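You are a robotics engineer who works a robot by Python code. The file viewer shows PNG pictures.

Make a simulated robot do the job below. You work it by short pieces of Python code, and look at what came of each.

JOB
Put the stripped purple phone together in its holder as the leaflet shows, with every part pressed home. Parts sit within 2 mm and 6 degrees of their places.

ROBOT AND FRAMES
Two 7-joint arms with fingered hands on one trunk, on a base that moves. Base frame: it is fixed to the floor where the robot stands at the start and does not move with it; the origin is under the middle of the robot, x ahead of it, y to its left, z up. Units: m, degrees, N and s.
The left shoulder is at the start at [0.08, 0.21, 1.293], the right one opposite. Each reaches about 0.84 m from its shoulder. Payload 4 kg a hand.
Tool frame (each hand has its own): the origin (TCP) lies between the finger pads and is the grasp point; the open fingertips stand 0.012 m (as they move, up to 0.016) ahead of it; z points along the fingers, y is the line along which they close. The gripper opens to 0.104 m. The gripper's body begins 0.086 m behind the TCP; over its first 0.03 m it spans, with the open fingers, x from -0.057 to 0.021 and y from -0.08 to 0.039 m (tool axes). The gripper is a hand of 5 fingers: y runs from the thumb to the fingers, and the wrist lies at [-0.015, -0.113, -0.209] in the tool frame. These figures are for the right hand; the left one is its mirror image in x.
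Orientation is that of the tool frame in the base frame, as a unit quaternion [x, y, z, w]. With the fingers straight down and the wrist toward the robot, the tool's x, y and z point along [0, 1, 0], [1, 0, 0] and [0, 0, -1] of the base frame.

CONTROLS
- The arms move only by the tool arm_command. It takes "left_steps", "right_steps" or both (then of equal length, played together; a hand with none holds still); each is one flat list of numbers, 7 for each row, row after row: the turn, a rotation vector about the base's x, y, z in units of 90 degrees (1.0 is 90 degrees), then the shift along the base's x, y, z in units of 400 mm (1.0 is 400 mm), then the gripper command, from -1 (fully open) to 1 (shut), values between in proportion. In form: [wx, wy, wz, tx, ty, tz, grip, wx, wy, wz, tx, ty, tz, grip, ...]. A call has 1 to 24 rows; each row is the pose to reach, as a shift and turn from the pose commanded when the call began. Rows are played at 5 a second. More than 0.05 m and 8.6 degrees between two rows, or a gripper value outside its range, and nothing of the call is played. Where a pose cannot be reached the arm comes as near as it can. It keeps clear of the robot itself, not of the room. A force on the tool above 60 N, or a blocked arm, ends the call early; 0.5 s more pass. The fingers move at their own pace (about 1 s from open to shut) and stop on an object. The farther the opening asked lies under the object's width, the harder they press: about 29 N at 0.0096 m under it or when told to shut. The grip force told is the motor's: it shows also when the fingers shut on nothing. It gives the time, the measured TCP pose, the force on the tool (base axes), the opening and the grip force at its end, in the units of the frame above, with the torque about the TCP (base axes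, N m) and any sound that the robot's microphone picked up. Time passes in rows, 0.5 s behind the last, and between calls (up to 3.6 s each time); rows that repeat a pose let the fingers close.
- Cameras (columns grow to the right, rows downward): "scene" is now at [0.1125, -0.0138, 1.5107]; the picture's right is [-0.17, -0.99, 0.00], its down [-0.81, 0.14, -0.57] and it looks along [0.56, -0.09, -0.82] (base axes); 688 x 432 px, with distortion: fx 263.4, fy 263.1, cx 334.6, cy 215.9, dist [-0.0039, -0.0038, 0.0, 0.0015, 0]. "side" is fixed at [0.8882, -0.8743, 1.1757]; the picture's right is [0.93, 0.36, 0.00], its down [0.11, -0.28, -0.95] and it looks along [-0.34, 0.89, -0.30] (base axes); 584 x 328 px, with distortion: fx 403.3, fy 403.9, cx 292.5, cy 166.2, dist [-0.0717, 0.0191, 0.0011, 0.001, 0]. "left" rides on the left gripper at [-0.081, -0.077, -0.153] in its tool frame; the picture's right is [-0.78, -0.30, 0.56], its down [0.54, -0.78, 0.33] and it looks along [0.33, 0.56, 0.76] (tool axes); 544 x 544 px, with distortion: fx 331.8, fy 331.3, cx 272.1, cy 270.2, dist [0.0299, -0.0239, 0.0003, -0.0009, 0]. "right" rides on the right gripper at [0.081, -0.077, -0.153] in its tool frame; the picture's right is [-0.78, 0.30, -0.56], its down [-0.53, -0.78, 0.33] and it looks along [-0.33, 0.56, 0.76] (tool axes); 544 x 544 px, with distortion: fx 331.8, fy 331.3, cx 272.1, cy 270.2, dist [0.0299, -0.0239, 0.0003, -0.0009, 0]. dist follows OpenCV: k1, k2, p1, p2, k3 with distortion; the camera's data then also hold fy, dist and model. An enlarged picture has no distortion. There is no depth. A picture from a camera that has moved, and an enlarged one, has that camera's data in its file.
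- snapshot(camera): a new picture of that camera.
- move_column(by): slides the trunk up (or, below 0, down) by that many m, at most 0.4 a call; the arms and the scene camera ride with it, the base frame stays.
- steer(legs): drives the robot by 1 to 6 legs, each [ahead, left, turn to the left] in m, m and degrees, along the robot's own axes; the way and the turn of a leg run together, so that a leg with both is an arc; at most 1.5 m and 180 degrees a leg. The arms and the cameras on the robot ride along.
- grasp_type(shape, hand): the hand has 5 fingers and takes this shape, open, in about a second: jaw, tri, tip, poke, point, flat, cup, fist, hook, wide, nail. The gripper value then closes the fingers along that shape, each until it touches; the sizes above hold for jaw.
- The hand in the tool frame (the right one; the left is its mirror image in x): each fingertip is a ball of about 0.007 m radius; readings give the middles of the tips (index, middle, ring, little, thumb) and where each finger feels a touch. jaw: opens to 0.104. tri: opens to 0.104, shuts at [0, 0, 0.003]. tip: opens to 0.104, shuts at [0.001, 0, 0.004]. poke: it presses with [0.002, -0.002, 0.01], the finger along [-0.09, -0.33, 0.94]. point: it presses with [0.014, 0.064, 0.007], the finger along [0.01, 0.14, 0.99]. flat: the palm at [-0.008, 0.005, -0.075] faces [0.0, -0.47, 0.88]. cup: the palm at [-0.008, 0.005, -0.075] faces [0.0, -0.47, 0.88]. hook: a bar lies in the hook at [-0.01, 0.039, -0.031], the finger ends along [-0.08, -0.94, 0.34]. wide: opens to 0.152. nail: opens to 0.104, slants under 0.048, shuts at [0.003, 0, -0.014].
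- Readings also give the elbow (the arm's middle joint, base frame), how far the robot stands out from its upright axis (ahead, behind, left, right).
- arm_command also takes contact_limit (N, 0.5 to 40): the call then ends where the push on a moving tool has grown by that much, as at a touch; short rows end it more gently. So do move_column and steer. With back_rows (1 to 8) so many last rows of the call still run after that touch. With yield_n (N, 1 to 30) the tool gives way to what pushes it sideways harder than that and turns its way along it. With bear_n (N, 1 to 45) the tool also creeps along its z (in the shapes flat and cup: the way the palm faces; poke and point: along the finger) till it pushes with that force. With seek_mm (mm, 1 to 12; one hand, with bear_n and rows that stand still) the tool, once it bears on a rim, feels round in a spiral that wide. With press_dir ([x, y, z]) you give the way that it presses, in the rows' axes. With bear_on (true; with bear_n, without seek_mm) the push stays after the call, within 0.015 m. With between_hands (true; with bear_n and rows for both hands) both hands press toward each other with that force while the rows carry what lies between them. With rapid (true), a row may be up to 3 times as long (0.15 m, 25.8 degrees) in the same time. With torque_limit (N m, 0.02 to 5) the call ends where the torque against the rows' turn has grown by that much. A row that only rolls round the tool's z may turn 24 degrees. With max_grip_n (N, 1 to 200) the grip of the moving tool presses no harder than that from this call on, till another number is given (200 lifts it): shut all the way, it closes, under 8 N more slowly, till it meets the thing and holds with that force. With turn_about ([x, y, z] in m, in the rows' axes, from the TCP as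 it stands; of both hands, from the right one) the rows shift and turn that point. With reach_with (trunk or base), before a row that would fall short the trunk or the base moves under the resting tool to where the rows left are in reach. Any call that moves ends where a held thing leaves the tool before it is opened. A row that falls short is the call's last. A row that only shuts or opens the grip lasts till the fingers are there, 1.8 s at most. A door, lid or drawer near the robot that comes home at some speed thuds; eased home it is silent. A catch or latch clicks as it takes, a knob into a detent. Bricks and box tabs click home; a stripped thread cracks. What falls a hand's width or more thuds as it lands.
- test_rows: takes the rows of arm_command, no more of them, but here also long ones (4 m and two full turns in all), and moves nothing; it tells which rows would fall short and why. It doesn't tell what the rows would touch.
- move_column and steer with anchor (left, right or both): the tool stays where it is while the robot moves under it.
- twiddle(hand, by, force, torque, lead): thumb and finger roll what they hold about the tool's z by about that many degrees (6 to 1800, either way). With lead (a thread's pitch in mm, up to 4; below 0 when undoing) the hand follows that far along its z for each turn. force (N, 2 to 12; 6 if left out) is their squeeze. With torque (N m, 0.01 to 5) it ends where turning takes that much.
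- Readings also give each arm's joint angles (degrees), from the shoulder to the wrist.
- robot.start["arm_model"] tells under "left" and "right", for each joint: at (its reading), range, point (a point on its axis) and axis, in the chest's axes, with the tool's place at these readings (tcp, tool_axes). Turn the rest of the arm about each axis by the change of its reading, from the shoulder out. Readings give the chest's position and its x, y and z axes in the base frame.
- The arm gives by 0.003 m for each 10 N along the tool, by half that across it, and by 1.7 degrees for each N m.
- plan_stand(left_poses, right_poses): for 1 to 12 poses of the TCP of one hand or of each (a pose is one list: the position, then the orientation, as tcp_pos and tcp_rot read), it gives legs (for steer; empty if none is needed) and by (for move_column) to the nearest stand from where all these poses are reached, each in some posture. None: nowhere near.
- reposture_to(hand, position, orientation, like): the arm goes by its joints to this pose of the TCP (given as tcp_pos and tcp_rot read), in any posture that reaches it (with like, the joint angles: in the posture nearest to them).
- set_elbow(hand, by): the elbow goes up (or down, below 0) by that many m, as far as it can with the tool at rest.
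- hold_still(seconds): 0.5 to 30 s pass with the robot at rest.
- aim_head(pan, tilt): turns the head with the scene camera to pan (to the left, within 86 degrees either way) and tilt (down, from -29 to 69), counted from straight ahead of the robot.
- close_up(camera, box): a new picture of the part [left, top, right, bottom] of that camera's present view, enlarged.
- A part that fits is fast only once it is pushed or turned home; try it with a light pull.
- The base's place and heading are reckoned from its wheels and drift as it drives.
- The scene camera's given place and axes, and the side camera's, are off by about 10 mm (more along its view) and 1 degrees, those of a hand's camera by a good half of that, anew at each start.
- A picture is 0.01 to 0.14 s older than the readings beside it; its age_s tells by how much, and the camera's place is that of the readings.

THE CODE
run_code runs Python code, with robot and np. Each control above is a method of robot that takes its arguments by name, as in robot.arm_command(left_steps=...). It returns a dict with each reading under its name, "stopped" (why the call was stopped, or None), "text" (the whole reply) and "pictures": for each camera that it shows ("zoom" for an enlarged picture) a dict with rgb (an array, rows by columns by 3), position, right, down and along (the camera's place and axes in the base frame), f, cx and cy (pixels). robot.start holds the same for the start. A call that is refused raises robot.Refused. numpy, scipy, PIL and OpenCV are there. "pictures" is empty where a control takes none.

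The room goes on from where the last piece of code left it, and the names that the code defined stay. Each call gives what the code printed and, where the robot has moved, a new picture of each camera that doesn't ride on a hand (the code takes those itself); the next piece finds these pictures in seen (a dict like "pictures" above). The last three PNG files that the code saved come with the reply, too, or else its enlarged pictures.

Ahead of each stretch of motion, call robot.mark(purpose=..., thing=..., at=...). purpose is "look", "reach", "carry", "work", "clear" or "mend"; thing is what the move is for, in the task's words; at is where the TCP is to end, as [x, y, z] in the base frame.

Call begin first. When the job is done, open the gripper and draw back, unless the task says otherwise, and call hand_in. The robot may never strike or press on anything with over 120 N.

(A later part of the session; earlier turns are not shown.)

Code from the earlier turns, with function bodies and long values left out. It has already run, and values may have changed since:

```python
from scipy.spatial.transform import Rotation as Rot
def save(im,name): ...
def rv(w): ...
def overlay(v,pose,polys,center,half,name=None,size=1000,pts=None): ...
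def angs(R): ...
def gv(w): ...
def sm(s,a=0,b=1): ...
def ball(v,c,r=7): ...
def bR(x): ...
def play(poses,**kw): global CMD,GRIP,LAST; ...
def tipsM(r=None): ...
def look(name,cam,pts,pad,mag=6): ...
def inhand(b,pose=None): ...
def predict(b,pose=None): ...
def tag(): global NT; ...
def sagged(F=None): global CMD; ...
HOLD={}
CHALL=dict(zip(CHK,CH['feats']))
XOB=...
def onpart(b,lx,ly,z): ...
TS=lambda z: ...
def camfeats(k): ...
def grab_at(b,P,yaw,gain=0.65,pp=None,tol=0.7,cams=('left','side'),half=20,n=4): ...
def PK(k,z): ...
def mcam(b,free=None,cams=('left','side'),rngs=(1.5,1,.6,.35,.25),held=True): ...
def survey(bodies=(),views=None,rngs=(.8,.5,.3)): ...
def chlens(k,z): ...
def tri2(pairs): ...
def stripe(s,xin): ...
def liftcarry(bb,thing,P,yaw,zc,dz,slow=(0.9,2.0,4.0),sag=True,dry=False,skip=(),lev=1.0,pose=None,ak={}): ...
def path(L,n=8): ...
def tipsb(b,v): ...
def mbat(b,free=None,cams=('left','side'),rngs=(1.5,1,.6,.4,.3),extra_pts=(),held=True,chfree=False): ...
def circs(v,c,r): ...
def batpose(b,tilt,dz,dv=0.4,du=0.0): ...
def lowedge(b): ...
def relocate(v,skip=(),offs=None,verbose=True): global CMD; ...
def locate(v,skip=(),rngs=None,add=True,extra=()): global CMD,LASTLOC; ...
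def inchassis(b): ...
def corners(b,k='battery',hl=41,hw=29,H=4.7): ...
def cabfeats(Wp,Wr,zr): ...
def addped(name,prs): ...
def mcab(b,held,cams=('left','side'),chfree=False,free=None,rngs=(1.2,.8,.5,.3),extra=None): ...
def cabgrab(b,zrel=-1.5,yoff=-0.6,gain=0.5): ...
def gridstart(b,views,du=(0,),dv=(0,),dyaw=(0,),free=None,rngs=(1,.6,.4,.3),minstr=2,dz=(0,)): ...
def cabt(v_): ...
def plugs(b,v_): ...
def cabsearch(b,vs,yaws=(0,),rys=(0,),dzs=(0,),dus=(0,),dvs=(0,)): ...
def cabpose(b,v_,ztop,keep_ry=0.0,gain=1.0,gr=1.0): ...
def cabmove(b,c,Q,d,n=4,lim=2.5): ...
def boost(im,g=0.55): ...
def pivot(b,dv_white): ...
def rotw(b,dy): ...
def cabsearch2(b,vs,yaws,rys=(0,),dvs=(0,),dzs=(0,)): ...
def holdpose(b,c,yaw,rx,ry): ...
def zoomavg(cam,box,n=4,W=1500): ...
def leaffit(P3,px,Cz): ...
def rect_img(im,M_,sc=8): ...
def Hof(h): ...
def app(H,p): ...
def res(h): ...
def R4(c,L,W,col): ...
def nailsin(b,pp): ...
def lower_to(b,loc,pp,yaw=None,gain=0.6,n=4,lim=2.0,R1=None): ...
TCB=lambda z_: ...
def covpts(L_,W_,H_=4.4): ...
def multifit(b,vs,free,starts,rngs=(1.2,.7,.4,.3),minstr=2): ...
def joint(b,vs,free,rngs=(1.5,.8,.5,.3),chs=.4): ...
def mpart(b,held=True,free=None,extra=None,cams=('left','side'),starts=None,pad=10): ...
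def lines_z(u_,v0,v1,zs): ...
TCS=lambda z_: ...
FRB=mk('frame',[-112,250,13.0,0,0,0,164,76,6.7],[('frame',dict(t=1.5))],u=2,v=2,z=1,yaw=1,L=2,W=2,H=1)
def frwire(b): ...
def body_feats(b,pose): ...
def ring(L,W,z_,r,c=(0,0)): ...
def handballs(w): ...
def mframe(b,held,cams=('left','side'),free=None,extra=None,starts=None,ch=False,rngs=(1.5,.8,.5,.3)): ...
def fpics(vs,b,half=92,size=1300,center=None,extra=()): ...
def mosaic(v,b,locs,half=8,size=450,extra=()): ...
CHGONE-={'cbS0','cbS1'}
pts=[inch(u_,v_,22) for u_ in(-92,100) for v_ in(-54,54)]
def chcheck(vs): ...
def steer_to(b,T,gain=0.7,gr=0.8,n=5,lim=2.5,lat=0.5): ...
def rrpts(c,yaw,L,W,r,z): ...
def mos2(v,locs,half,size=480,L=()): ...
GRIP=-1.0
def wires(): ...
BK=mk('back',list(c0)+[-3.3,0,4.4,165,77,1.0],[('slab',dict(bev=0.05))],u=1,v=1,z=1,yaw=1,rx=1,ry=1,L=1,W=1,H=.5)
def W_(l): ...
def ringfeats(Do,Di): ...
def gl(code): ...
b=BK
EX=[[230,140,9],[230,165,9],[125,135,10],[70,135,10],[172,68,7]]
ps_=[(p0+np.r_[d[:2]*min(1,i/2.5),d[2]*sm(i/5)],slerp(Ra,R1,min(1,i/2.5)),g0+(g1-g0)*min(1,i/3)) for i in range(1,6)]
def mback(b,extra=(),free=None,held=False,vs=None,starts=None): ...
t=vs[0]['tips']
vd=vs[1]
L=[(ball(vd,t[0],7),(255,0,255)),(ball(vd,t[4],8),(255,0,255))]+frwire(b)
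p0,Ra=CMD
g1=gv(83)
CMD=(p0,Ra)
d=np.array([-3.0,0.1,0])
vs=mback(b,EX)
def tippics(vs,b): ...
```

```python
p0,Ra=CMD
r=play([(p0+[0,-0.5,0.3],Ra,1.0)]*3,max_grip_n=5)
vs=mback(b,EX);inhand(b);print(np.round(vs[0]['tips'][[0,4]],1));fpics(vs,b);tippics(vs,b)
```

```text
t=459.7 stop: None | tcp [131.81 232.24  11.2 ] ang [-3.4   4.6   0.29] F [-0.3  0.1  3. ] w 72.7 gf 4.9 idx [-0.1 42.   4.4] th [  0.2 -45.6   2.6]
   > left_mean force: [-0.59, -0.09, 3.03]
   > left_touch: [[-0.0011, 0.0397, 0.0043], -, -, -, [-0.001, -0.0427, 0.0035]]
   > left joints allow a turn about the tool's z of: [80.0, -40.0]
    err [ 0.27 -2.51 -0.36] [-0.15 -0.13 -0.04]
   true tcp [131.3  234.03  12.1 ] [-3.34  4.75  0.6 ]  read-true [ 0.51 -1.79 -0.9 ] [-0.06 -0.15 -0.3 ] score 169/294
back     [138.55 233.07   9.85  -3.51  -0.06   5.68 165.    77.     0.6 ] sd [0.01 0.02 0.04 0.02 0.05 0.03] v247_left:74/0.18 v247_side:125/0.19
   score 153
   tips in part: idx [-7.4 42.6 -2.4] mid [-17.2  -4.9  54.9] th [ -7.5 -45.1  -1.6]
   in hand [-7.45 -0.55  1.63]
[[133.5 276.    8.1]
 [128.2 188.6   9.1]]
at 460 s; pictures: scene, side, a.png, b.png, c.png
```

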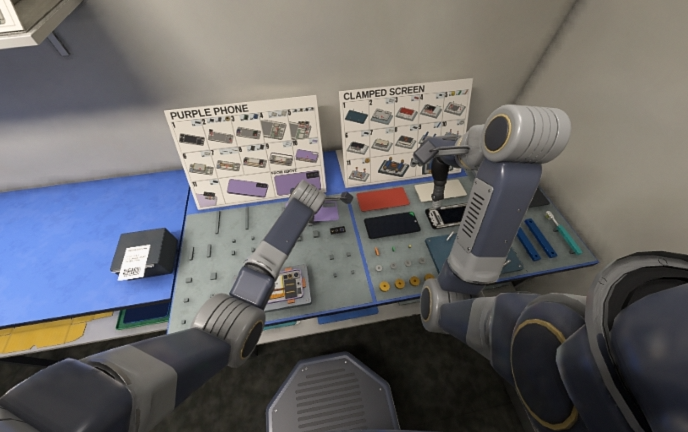

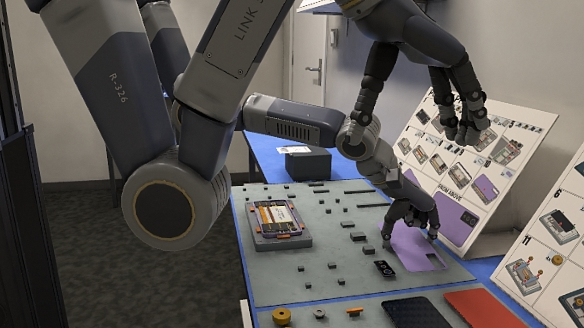

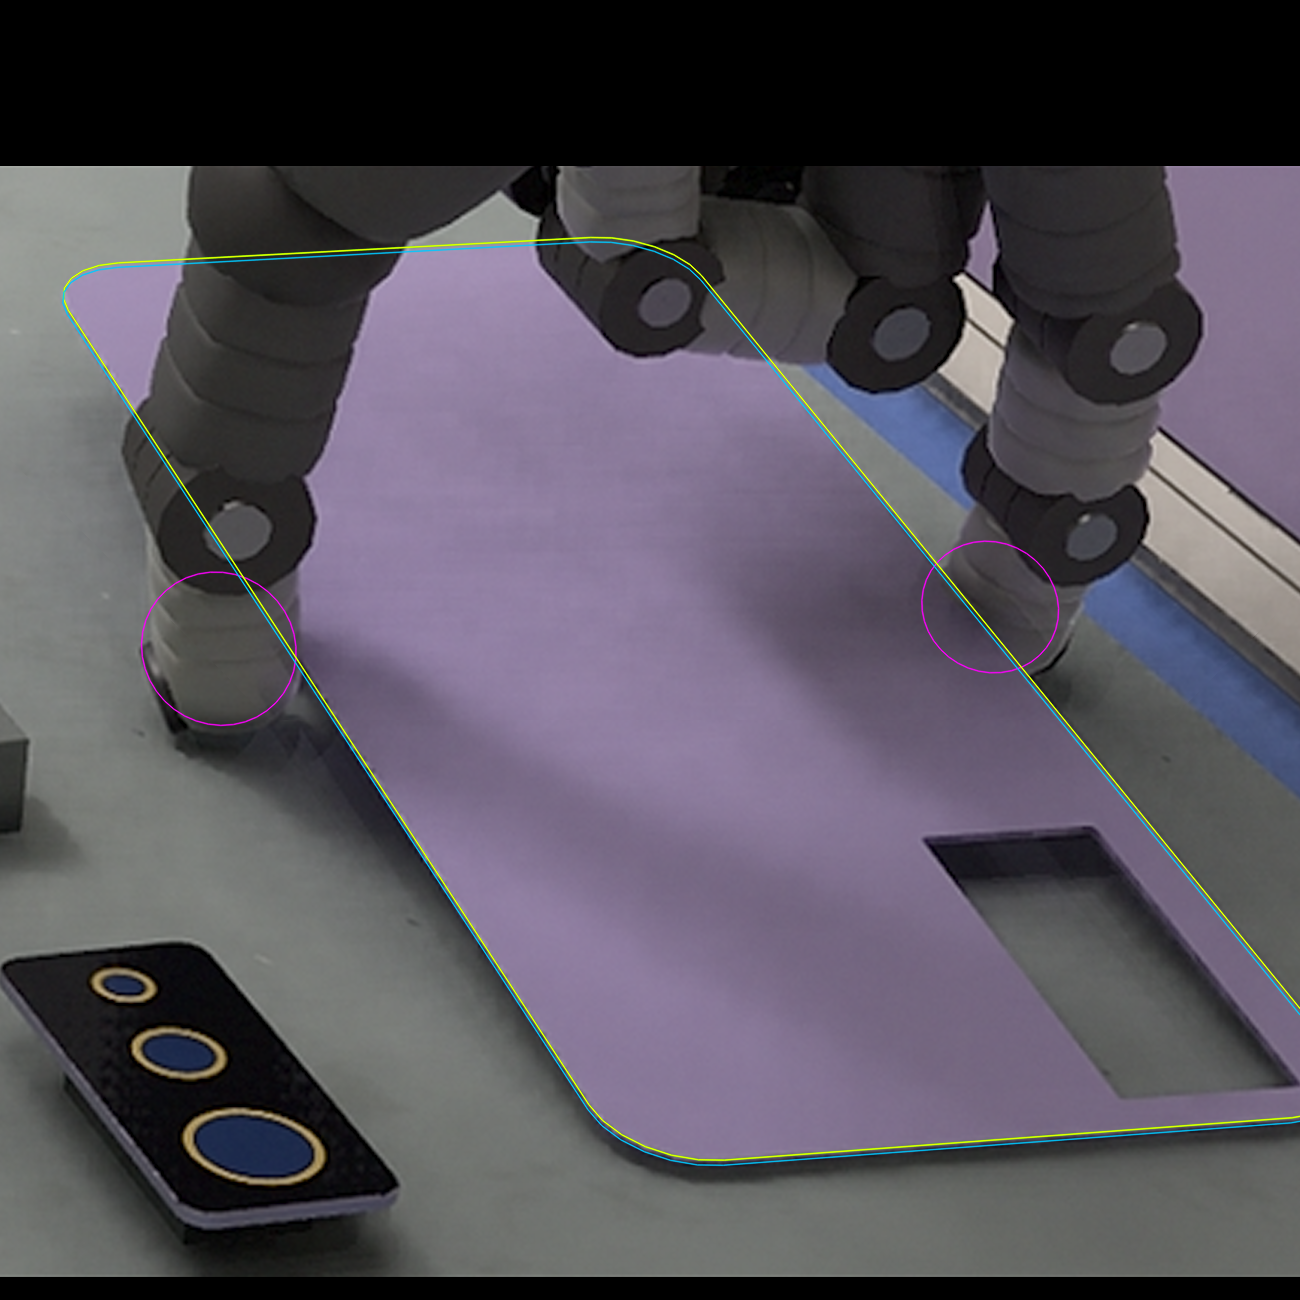

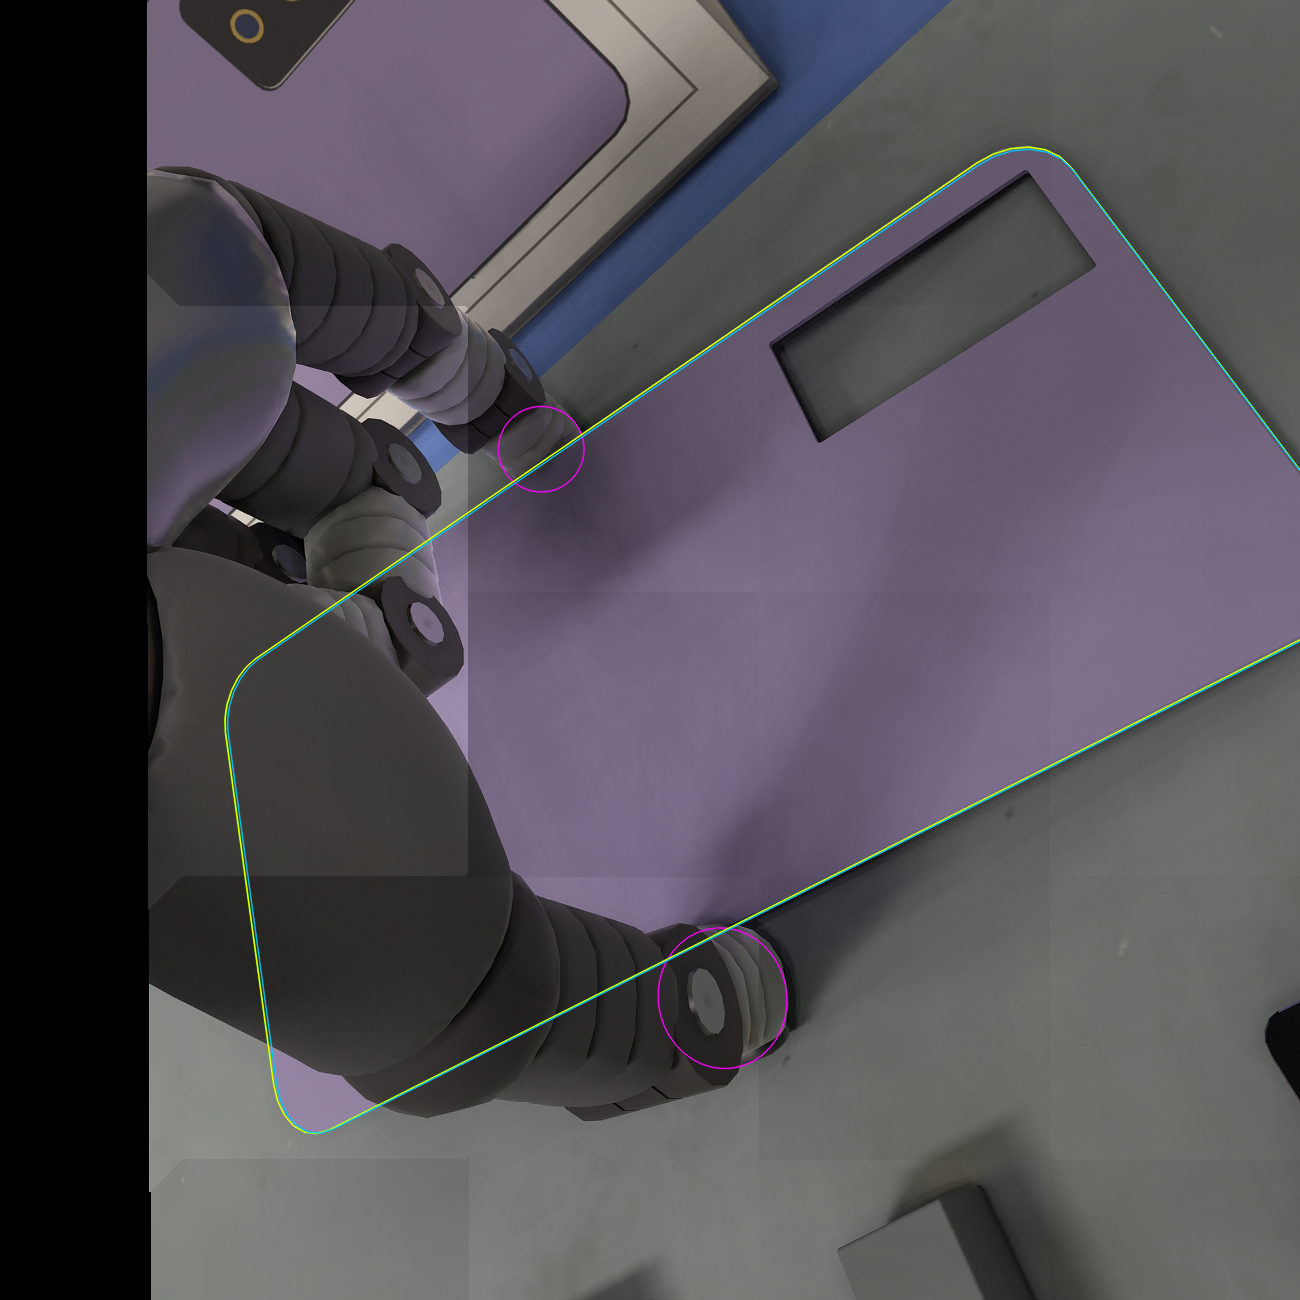

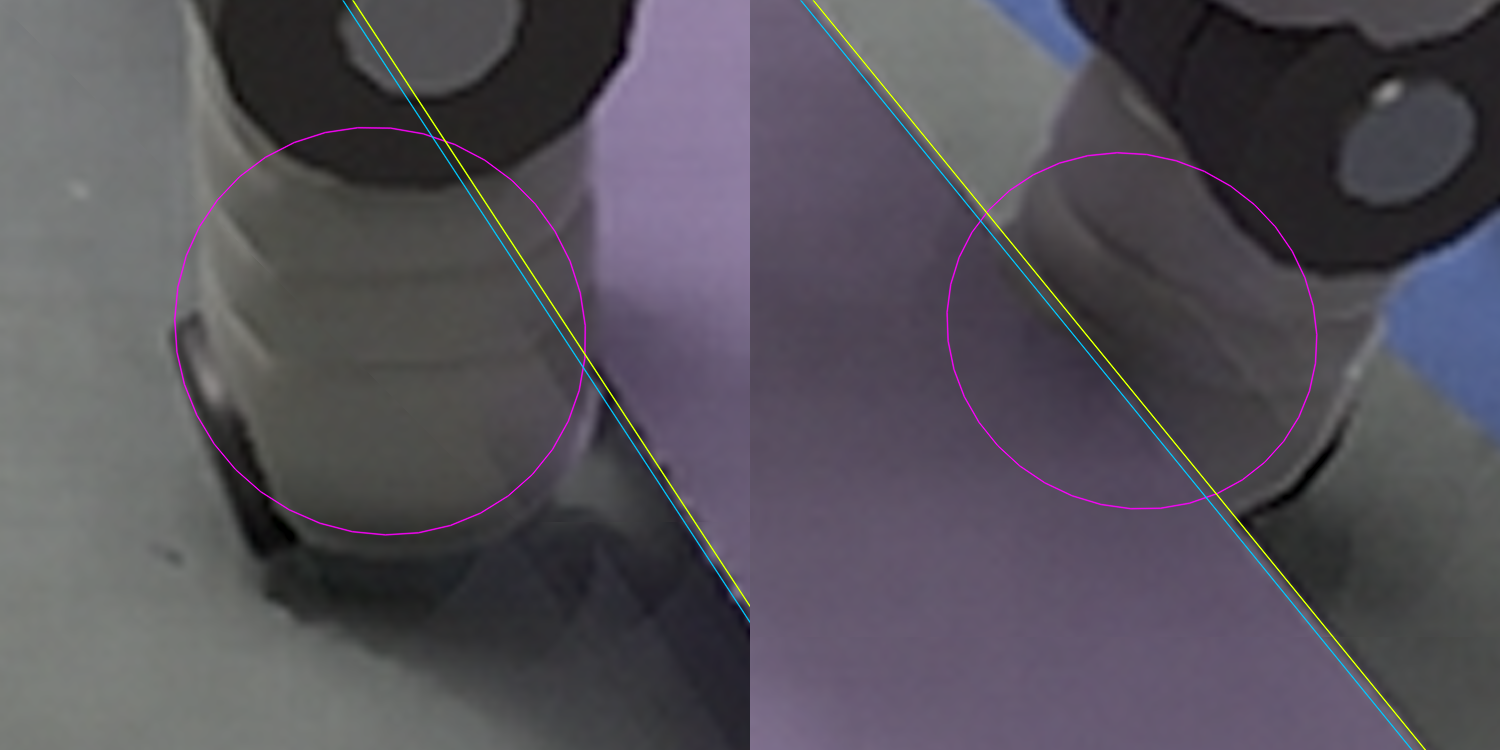

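```python
b['gone']=True;b['wgrip']=75;XOB.pop('back2',None)
b['pts']=np.array([[a,c,-2.2] for a in np.linspace(-82,82,21) for c in np.linspace(-38,38,7)])
pose=holdpose(b,[0.15,0.15,36.5],0.2,0,0);print(np.round(pose[0],1),np.round(angs(pose[1]),2))
ps_=liftcarry(b,'back cover',None,0,48,7.5,slow=(2.0,4.5,8),pose=pose,dry=True,ak=dict(step=30,up=0.3,dn=0.72))
print(len(ps_))
r=liftcarry(b,'back cover',None,0,48,7.5,slow=(2.0,4.5,8),pose=pose,ak=dict(step=30,up=0.3,dn=0.72))
```

```text
[-7.3  0.6 38. ] [ 0.38 -0.93  0.64]
  to [-7.33  0.63 38.02] [ 0.4 -0.9  0.6]
  clear: frameP 1.0(thumb@14.0), chassis 5.8(thumb@14.0), cabOP 7.1(thumb@11.7), covBP 7.5(part@14.0), covSP 7.5(part@14.0), cam1L 7.5(part@14.0)  n=15
Traceback (most recent call last):
  File "code340", line 4, in <module>
    ps_=liftcarry(b,'back cover',None,0,48,7.5,slow=(2.0,4.5,8),pose=pose,dry=True,ak=dict(step=30,up=0.3,dn=0.72))
  File "code165", line 9, in liftcarry
    ps_=pre+arch(pt,R1,None,zc=zc,start=(pre[-1][0],Ra) if pre else None,**k);print('  to',np.round(pt,2),np.round(angs(R1),1));clear(ps_[len(pre):],skip=list(skip)+[bb['name']],held=bb,top=6,start=False)
                                                                                                                                ~~~~~^^^^^^^^^^^^^^^^^^^^^^^^^^^^^^^^^^^^^^^^^^^^^^^^^^^^^^^^^^^^^^^^^^^^^^^
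  File "code133", line 20, in clear
    if not start and len(poses)>1 and m<(GUARD if need is None else need): raise RuntimeError('too close')
                                                                           ^^^^^^^^^^^^^^^^^^^^^^^^^^^^^^^
RuntimeError: too close
at 460 s; pictures: none, as the robot has not moved
```

```python
pose=holdpose(b,[0.15,0.15,38.0],0.2,0,0)
ps_=liftcarry(b,'back cover',None,0,48,9,slow=(2.0,4.5,8),pose=pose,dry=True,ak=dict(step=30,up=0.3,dn=0.72))
r=liftcarry(b,'back cover',None,0,48,9,slow=(2.0,4.5,8),pose=pose,ak=dict(step=30,up=0.3,dn=0.72))
print(list(HOLD.keys()),pts)
```

```text
to [-7.33  0.63 39.52] [ 0.4 -0.9  0.6]
  clear: frameP 2.2(thumb@14.0), chassis 7.2(thumb@14.0), cabOP 7.7(thumb@11.3), batP 8.4(thumb@11.3), covBP 9.0(part@14.0), covSP 9.0(part@14.0)  n=15
every row is in reach
left fingertips at the last pose, as now bent (base frame): [[0.617, -0.135, 0.836], [0.572, -0.153, 0.893], [0.561, -0.141, 0.901], [0.555, -0.132, 0.906], [0.545, -0.184, 0.836]]
  to [-7.33  0.63 39.52] [ 0.4 -0.9  0.6]
  clear: frameP 2.2(thumb@14.0), chassis 7.2(thumb@14.0), cabOP 7.7(thumb@11.3), batP 8.4(thumb@11.3), covBP 9.0(part@14.0), covSP 9.0(part@14.0)  n=15
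t=464.4 stop: None | tcp [-8.06  1.29 39.75] ang [ 0.38 -1.06  0.32] F [-0.2 -0.5  0.7] w 72.7 gf 5.4 idx [ 0.3 42.9  3.2] th [  0.  -43.7   2.6]
   > left_touch: [[-0.0006, 0.0385, 0.0016], -, -, -, [0.0002, -0.0394, 0.001]]
   > left joints allow a turn about the tool's z of: [120.0, -80.0]
    err [-0.73  0.66  0.23] [-0.32 -0.13 -0.  ]
['c1', 'c2', 'c3', 'c4', 'c5', 'c6', 'plate'] [array([-91.3417, -53.6106,  22.    ]), array([-91.2249,  54.3893,  22.    ]), array([100.6582, -53.8183,  22.    ]), array([100.775 ,  54.1817,  22.    ])]
at 464 s; pictures: scene, side
```

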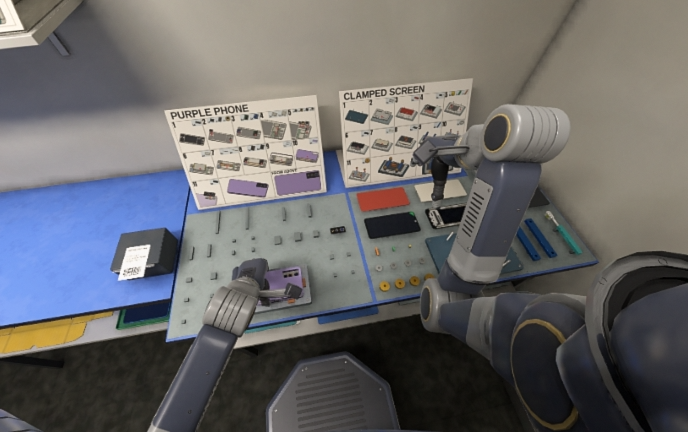

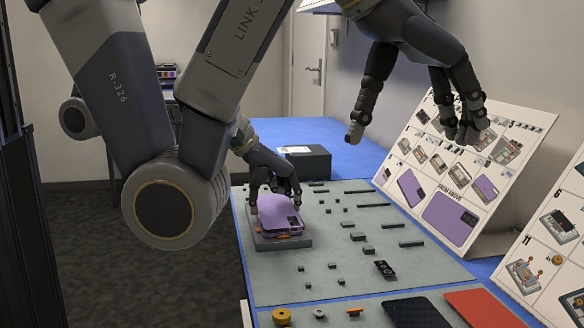

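```python
CHGONE|=set(CHALL.keys())
pts=[np.array([a,c,22.]) for a in(-92,101) for c in(-54,54)]
vs=mback(b,pts,held=True,free=dict(u=1.5,v=1.5,z=1.5,yaw=1,rx=2,ry=2),starts=[(0,0,dz,0,drx,dry) for dz in(-1,0,1) for drx in(-.7,.7) for dry in(-1,0,1)])
fpics(vs,b,extra=[(p_,(255,0,0)) for p_,c_ in frwire(FRB)[:1]])
```

```text
true tcp [-7.27  1.75 39.27] [ 0.34 -1.08  0.34]  read-true [-0.78 -0.46  0.47] [ 0.04  0.03 -0.02] score 233/366
back     [  0.52   2.01  36.83   0.17   1.37   1.12 165.    77.     0.6 ] sd [0.02 0.05 0.13 0.02 0.1  0.05] v248_left:104/0.21 v248_side:94/0.17
   score 141
   in hand [-7.75  0.19  2.59]
   tips in part: idx [-8.1 42.7 -1.7] mid [-19.4  -1.7  59.3] th [ -7.6 -43.9   0.5]
at 464 s; pictures: a.png, b.png
```

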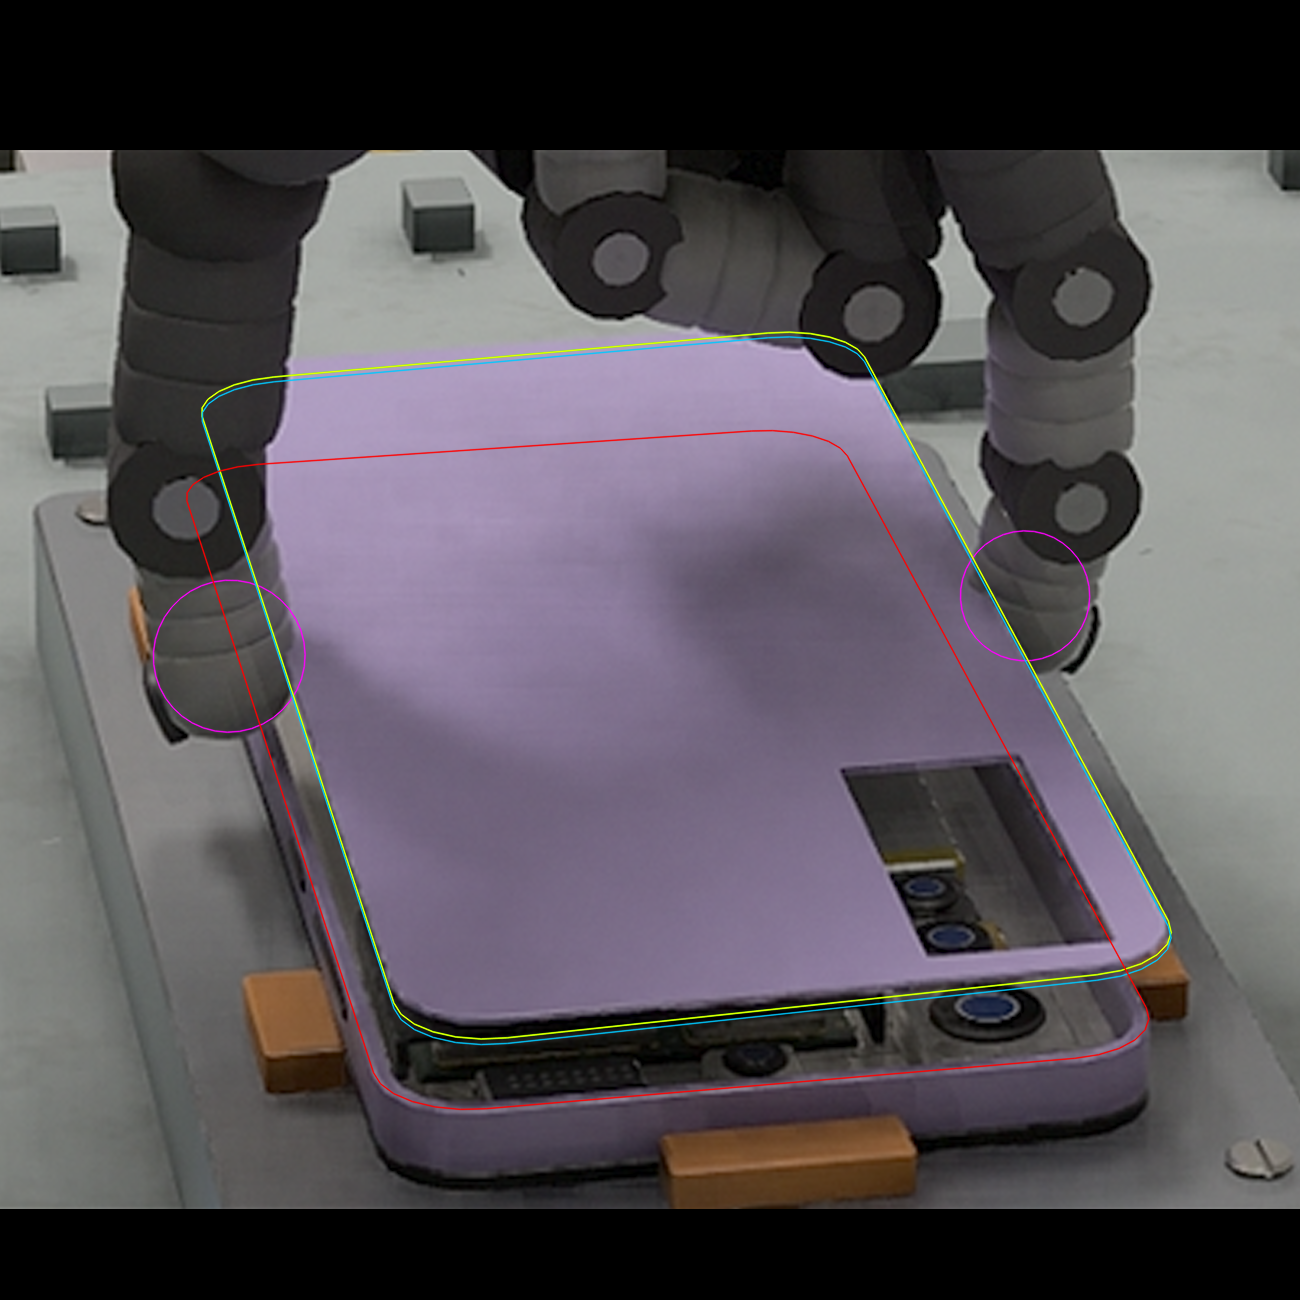

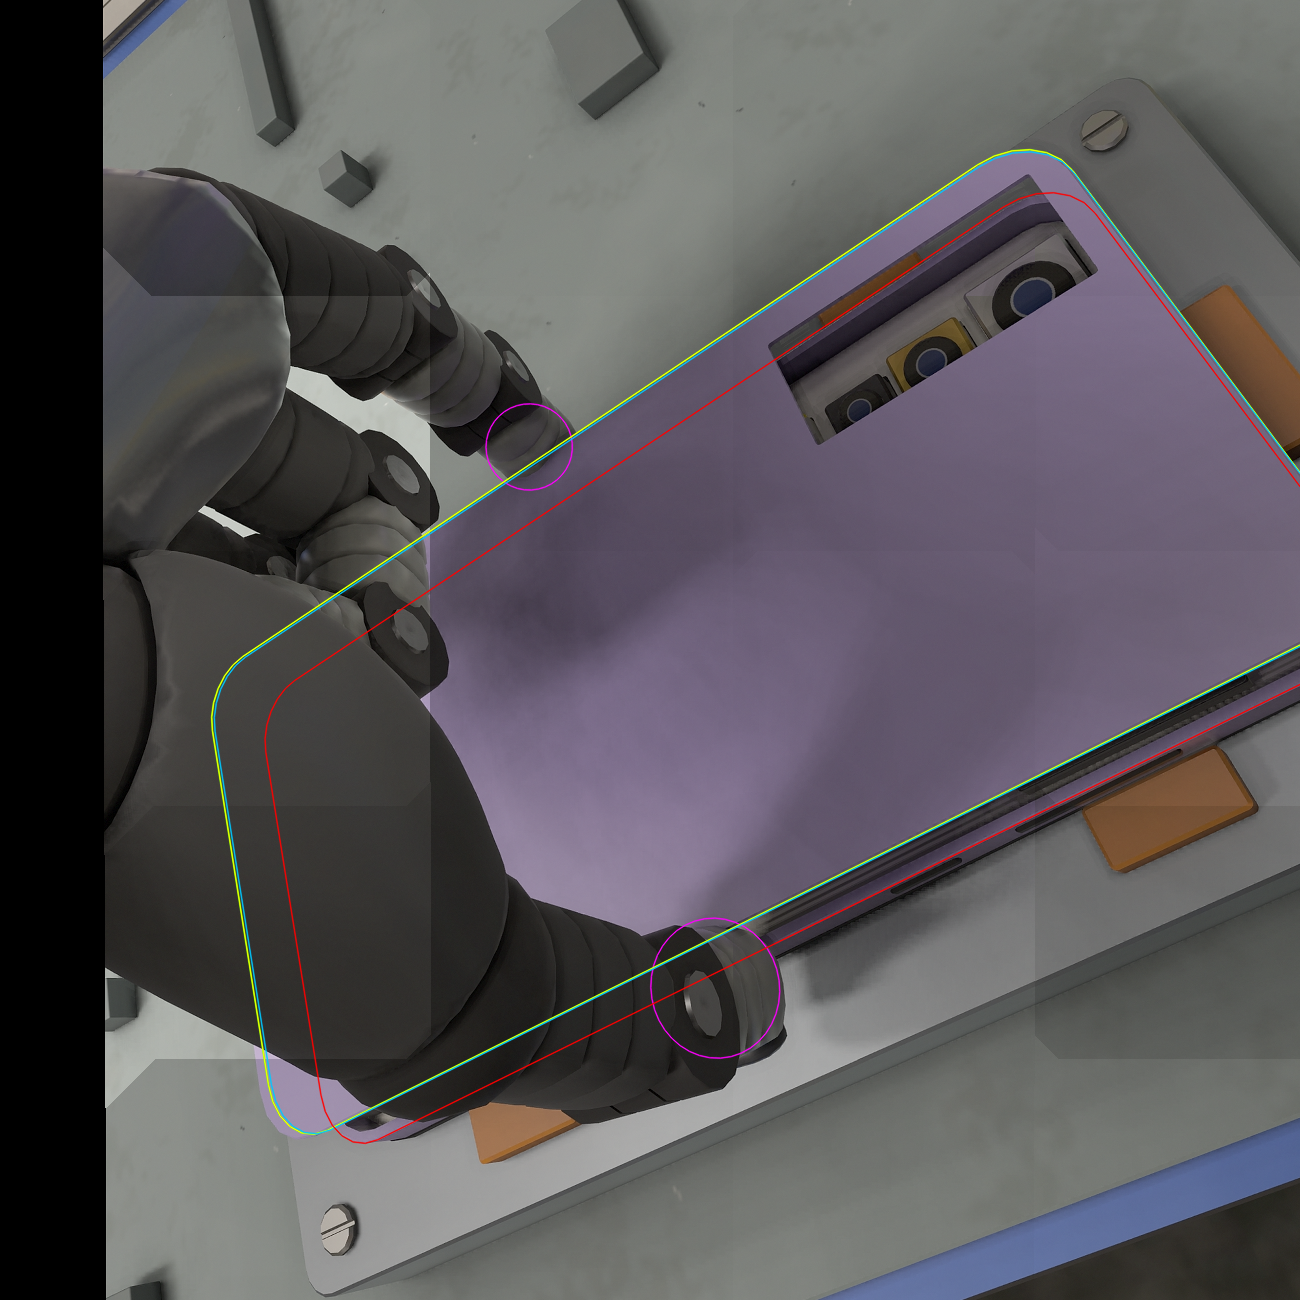

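```python
WIN=np.array([56.5,23.03,0])
BK['feats']=[('slab',dict(bev=0.1)),('rect',dict(c=WIN,L=42.8,W=18.6,pol=-1,ch=None,step=1.2,mar=1.0,sides='lrbt'))]
def bkwire(b):
    x=np.array(b['x']);return frwire(b)[::2]+[((np.array([[1,1,0],[-1,1,0],[-1,-1,0],[1,-1,0],[1,1,0]])*[21.4,9.3,0]+WIN)@bR(x).T+x[:3],(255,255,0))]
predict(b)
multifit(b,vs,dict(u=2,v=2,z=2,yaw=1,rx=2,ry=2),[(du,dv,dz,0,drx,dry) for du in(-.7,) for dv in(-.5,.5) for dz in(-1,0,1) for drx in(0,1) for dry in(0,1,2)],rngs=(2,1.2,.7,.4,.3))
inhand(b);tipsb(b,vs[0])
fpics(vs,b,extra=bkwire(b)[2:]+[(p_,(255,0,0)) for p_,c_ in frwire(FRB)[:1]])
```

```text
back     [  0.39   1.49  38.3    0.17   0.28   1.06 165.    77.     0.6 ] sd [0.01 0.01 0.03 0.01 0.03 0.02] v248_left:103/0.47 v248_side:198/0.30
   score 195
   in hand [-7.64 -0.32  1.12]
   tips in part: idx [-8.  43.2 -2.3] mid [-19.2  -2.3  57.8] th [ -7.4 -43.4  -1.8]
at 464 s; pictures: a.png, b.png
```

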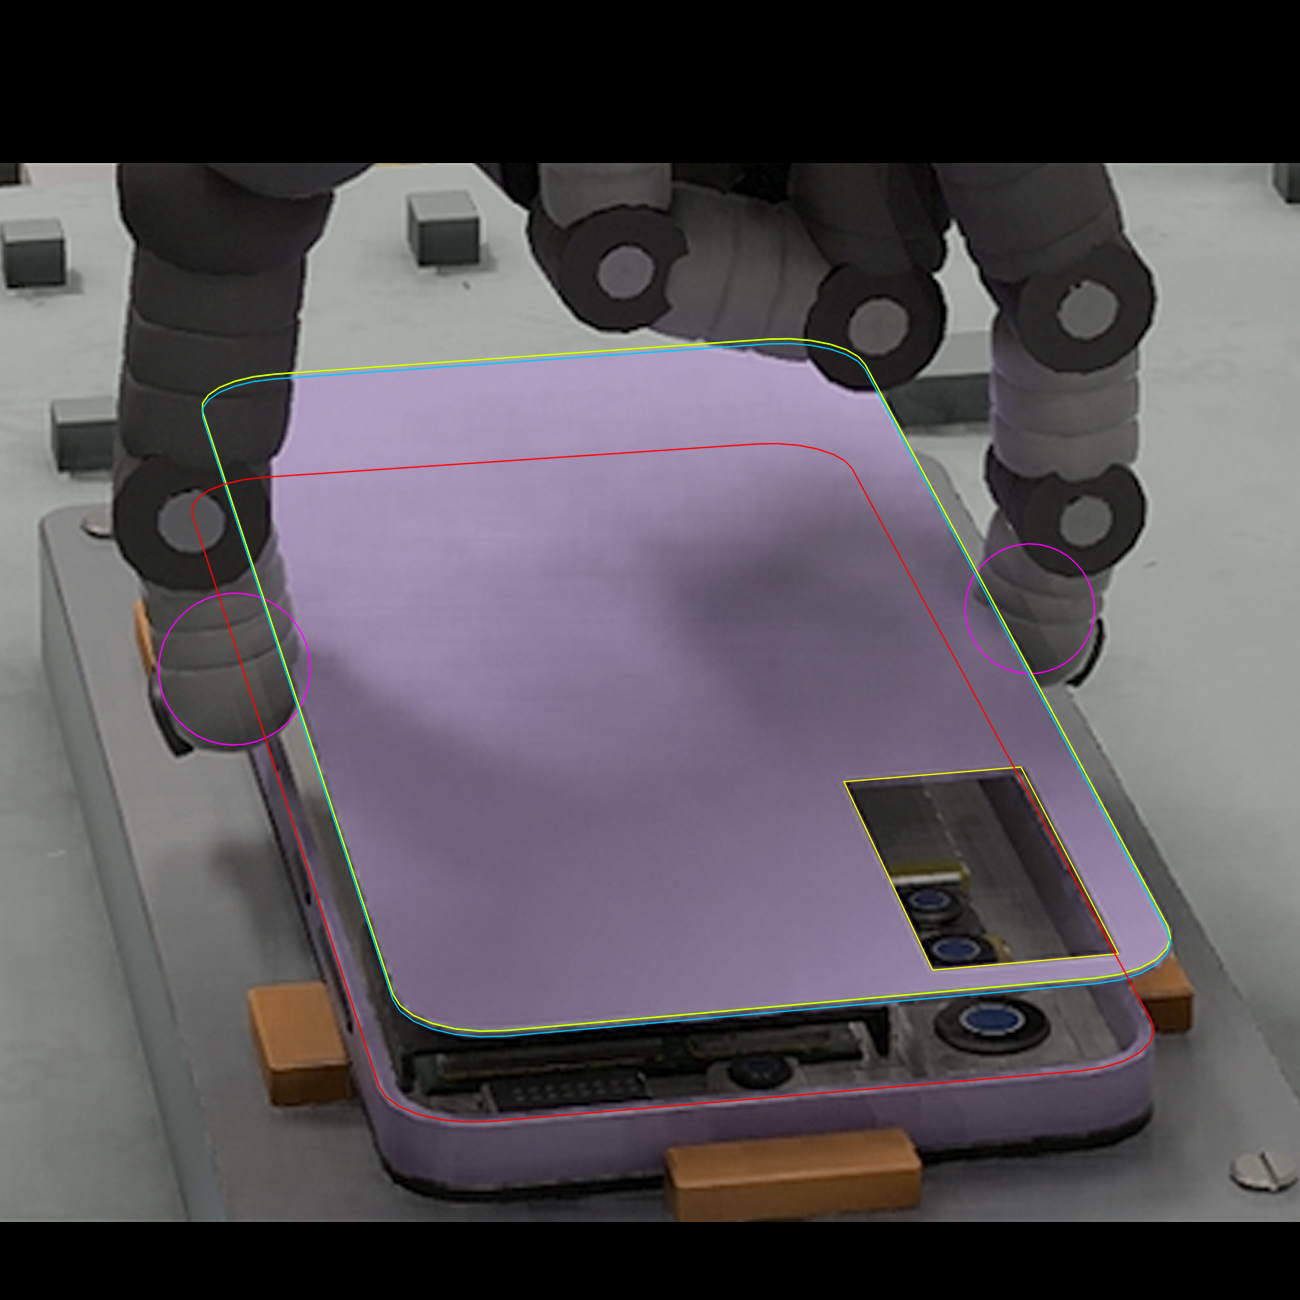

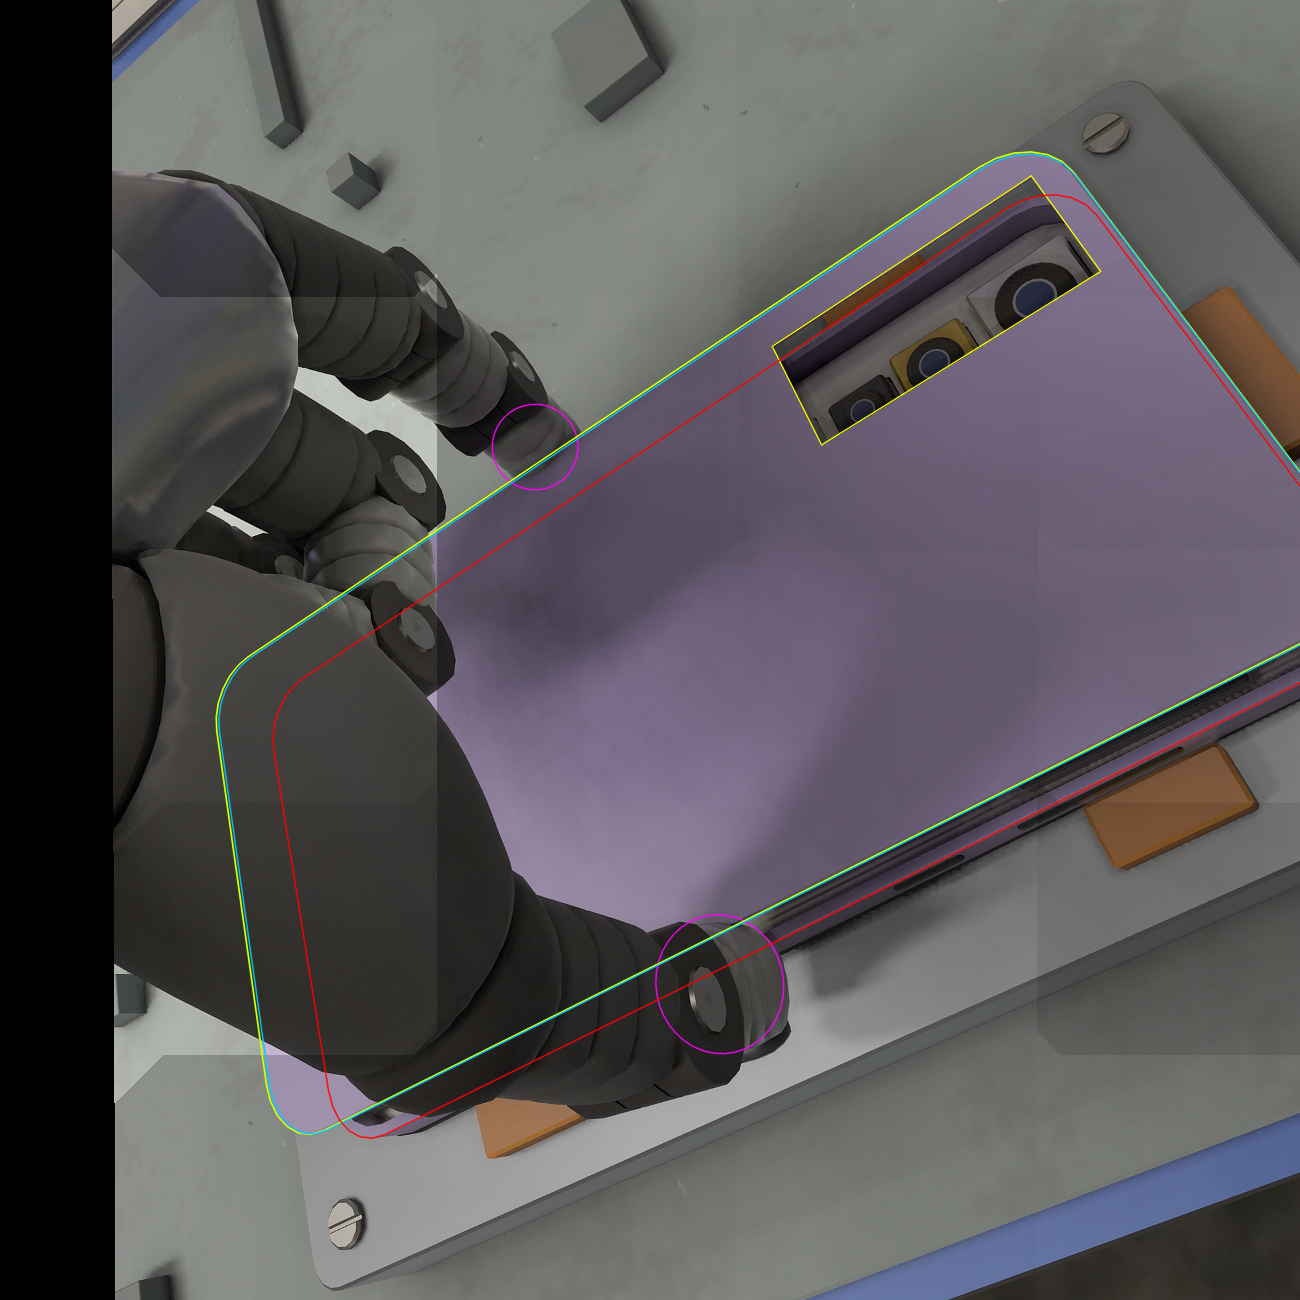

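```python
def steer2(b,T,gain=0.7,gr=0.8,n=5,lim=2.5,lat=0.5,**kw):
    x=np.array(b['x']);c=x[:3];T=np.array(T,float);Q=rv(Rot.from_matrix(bR(T)@bR(x).T).as_rotvec(degrees=True)*gr);d=T[:3]-c;d[:2]*=gain
    p0,Ra=CMD;rvec=Rot.from_matrix(Q).as_rotvec(degrees=True);print('  cmd',np.round(d,2),np.round(rvec,2));ps_=[]
    for i in range(1,n+1):
        e=min(1,i/n/lat);Qi=rv(rvec*e);ps_.append((c+Qi@(p0-c)+np.r_[d[:2]*e,d[2]*sm(i/n)],Qi@Ra,GRIP))
    return play(ps_,contact_limit=lim,**kw)
BST=[(0,dv,dz,0,0,dry) for dv in(-.4,.4) for dz in(-.8,0,.8) for dry in(-.5,.5)]
def mb2():
    vs=mback(b,pts,held=True,free=dict(u=1.5,v=1.5,z=1.5,yaw=1,rx=2,ry=2),starts=BST)
    fpics(vs,b,extra=bkwire(b)[2:]+[(p_,(255,0,0)) for p_,c_ in frwire(FRB)[:1]]);return vs
r=steer2(b,[0.15,0.16,34.6,0.19,0,0],gain=0.7,gr=0.95,n=4,lim=2.5,lat=0.6,max_grip_n=3.5)
vs=mb2()
```

```text
cmd [-0.17 -0.93 -3.7 ] [-0.26 -1.01  0.01]
t=465.7 stop: None | tcp [-7.25  1.24 35.55] ang [ 0.13 -1.99  0.04] F [-0.1 -0.4 -0.5] w 71.2 gf 4.0 idx [-0.3 42.4  4. ] th [  1.5 -44.9   2.9]
   > left_touch: [[0.0, 0.0379, 0.0003], -, -, -, [-0.0001, -0.0385, 0.0006]]
   > left joints allow a turn about the tool's z of: [120.0, -80.0]
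    err [0.21 0.41 0.11] [-0.04  0.11 -0.24]
   true tcp [-7.01  0.96 35.45] [ 0.29 -1.92  0.09]  read-true [-0.23  0.28  0.09] [-0.16 -0.07 -0.05] score 250/401
back     [  0.32   0.58  34.78   0.04   1.04   1.45 165.    77.     0.6 ] sd [0.01 0.01 0.03 0.01 0.03 0.02] v249_left:96/0.48 v249_side:195/0.27
   score 194
   in hand [-7.31 -0.41  0.92]
   tips in part: idx [-7.  42.7 -4.2] mid [-19.6  -2.4  54.7] th [ -8.5 -44.6  -1.8]
at 466 s; pictures: scene, side, a.png, b.png
```

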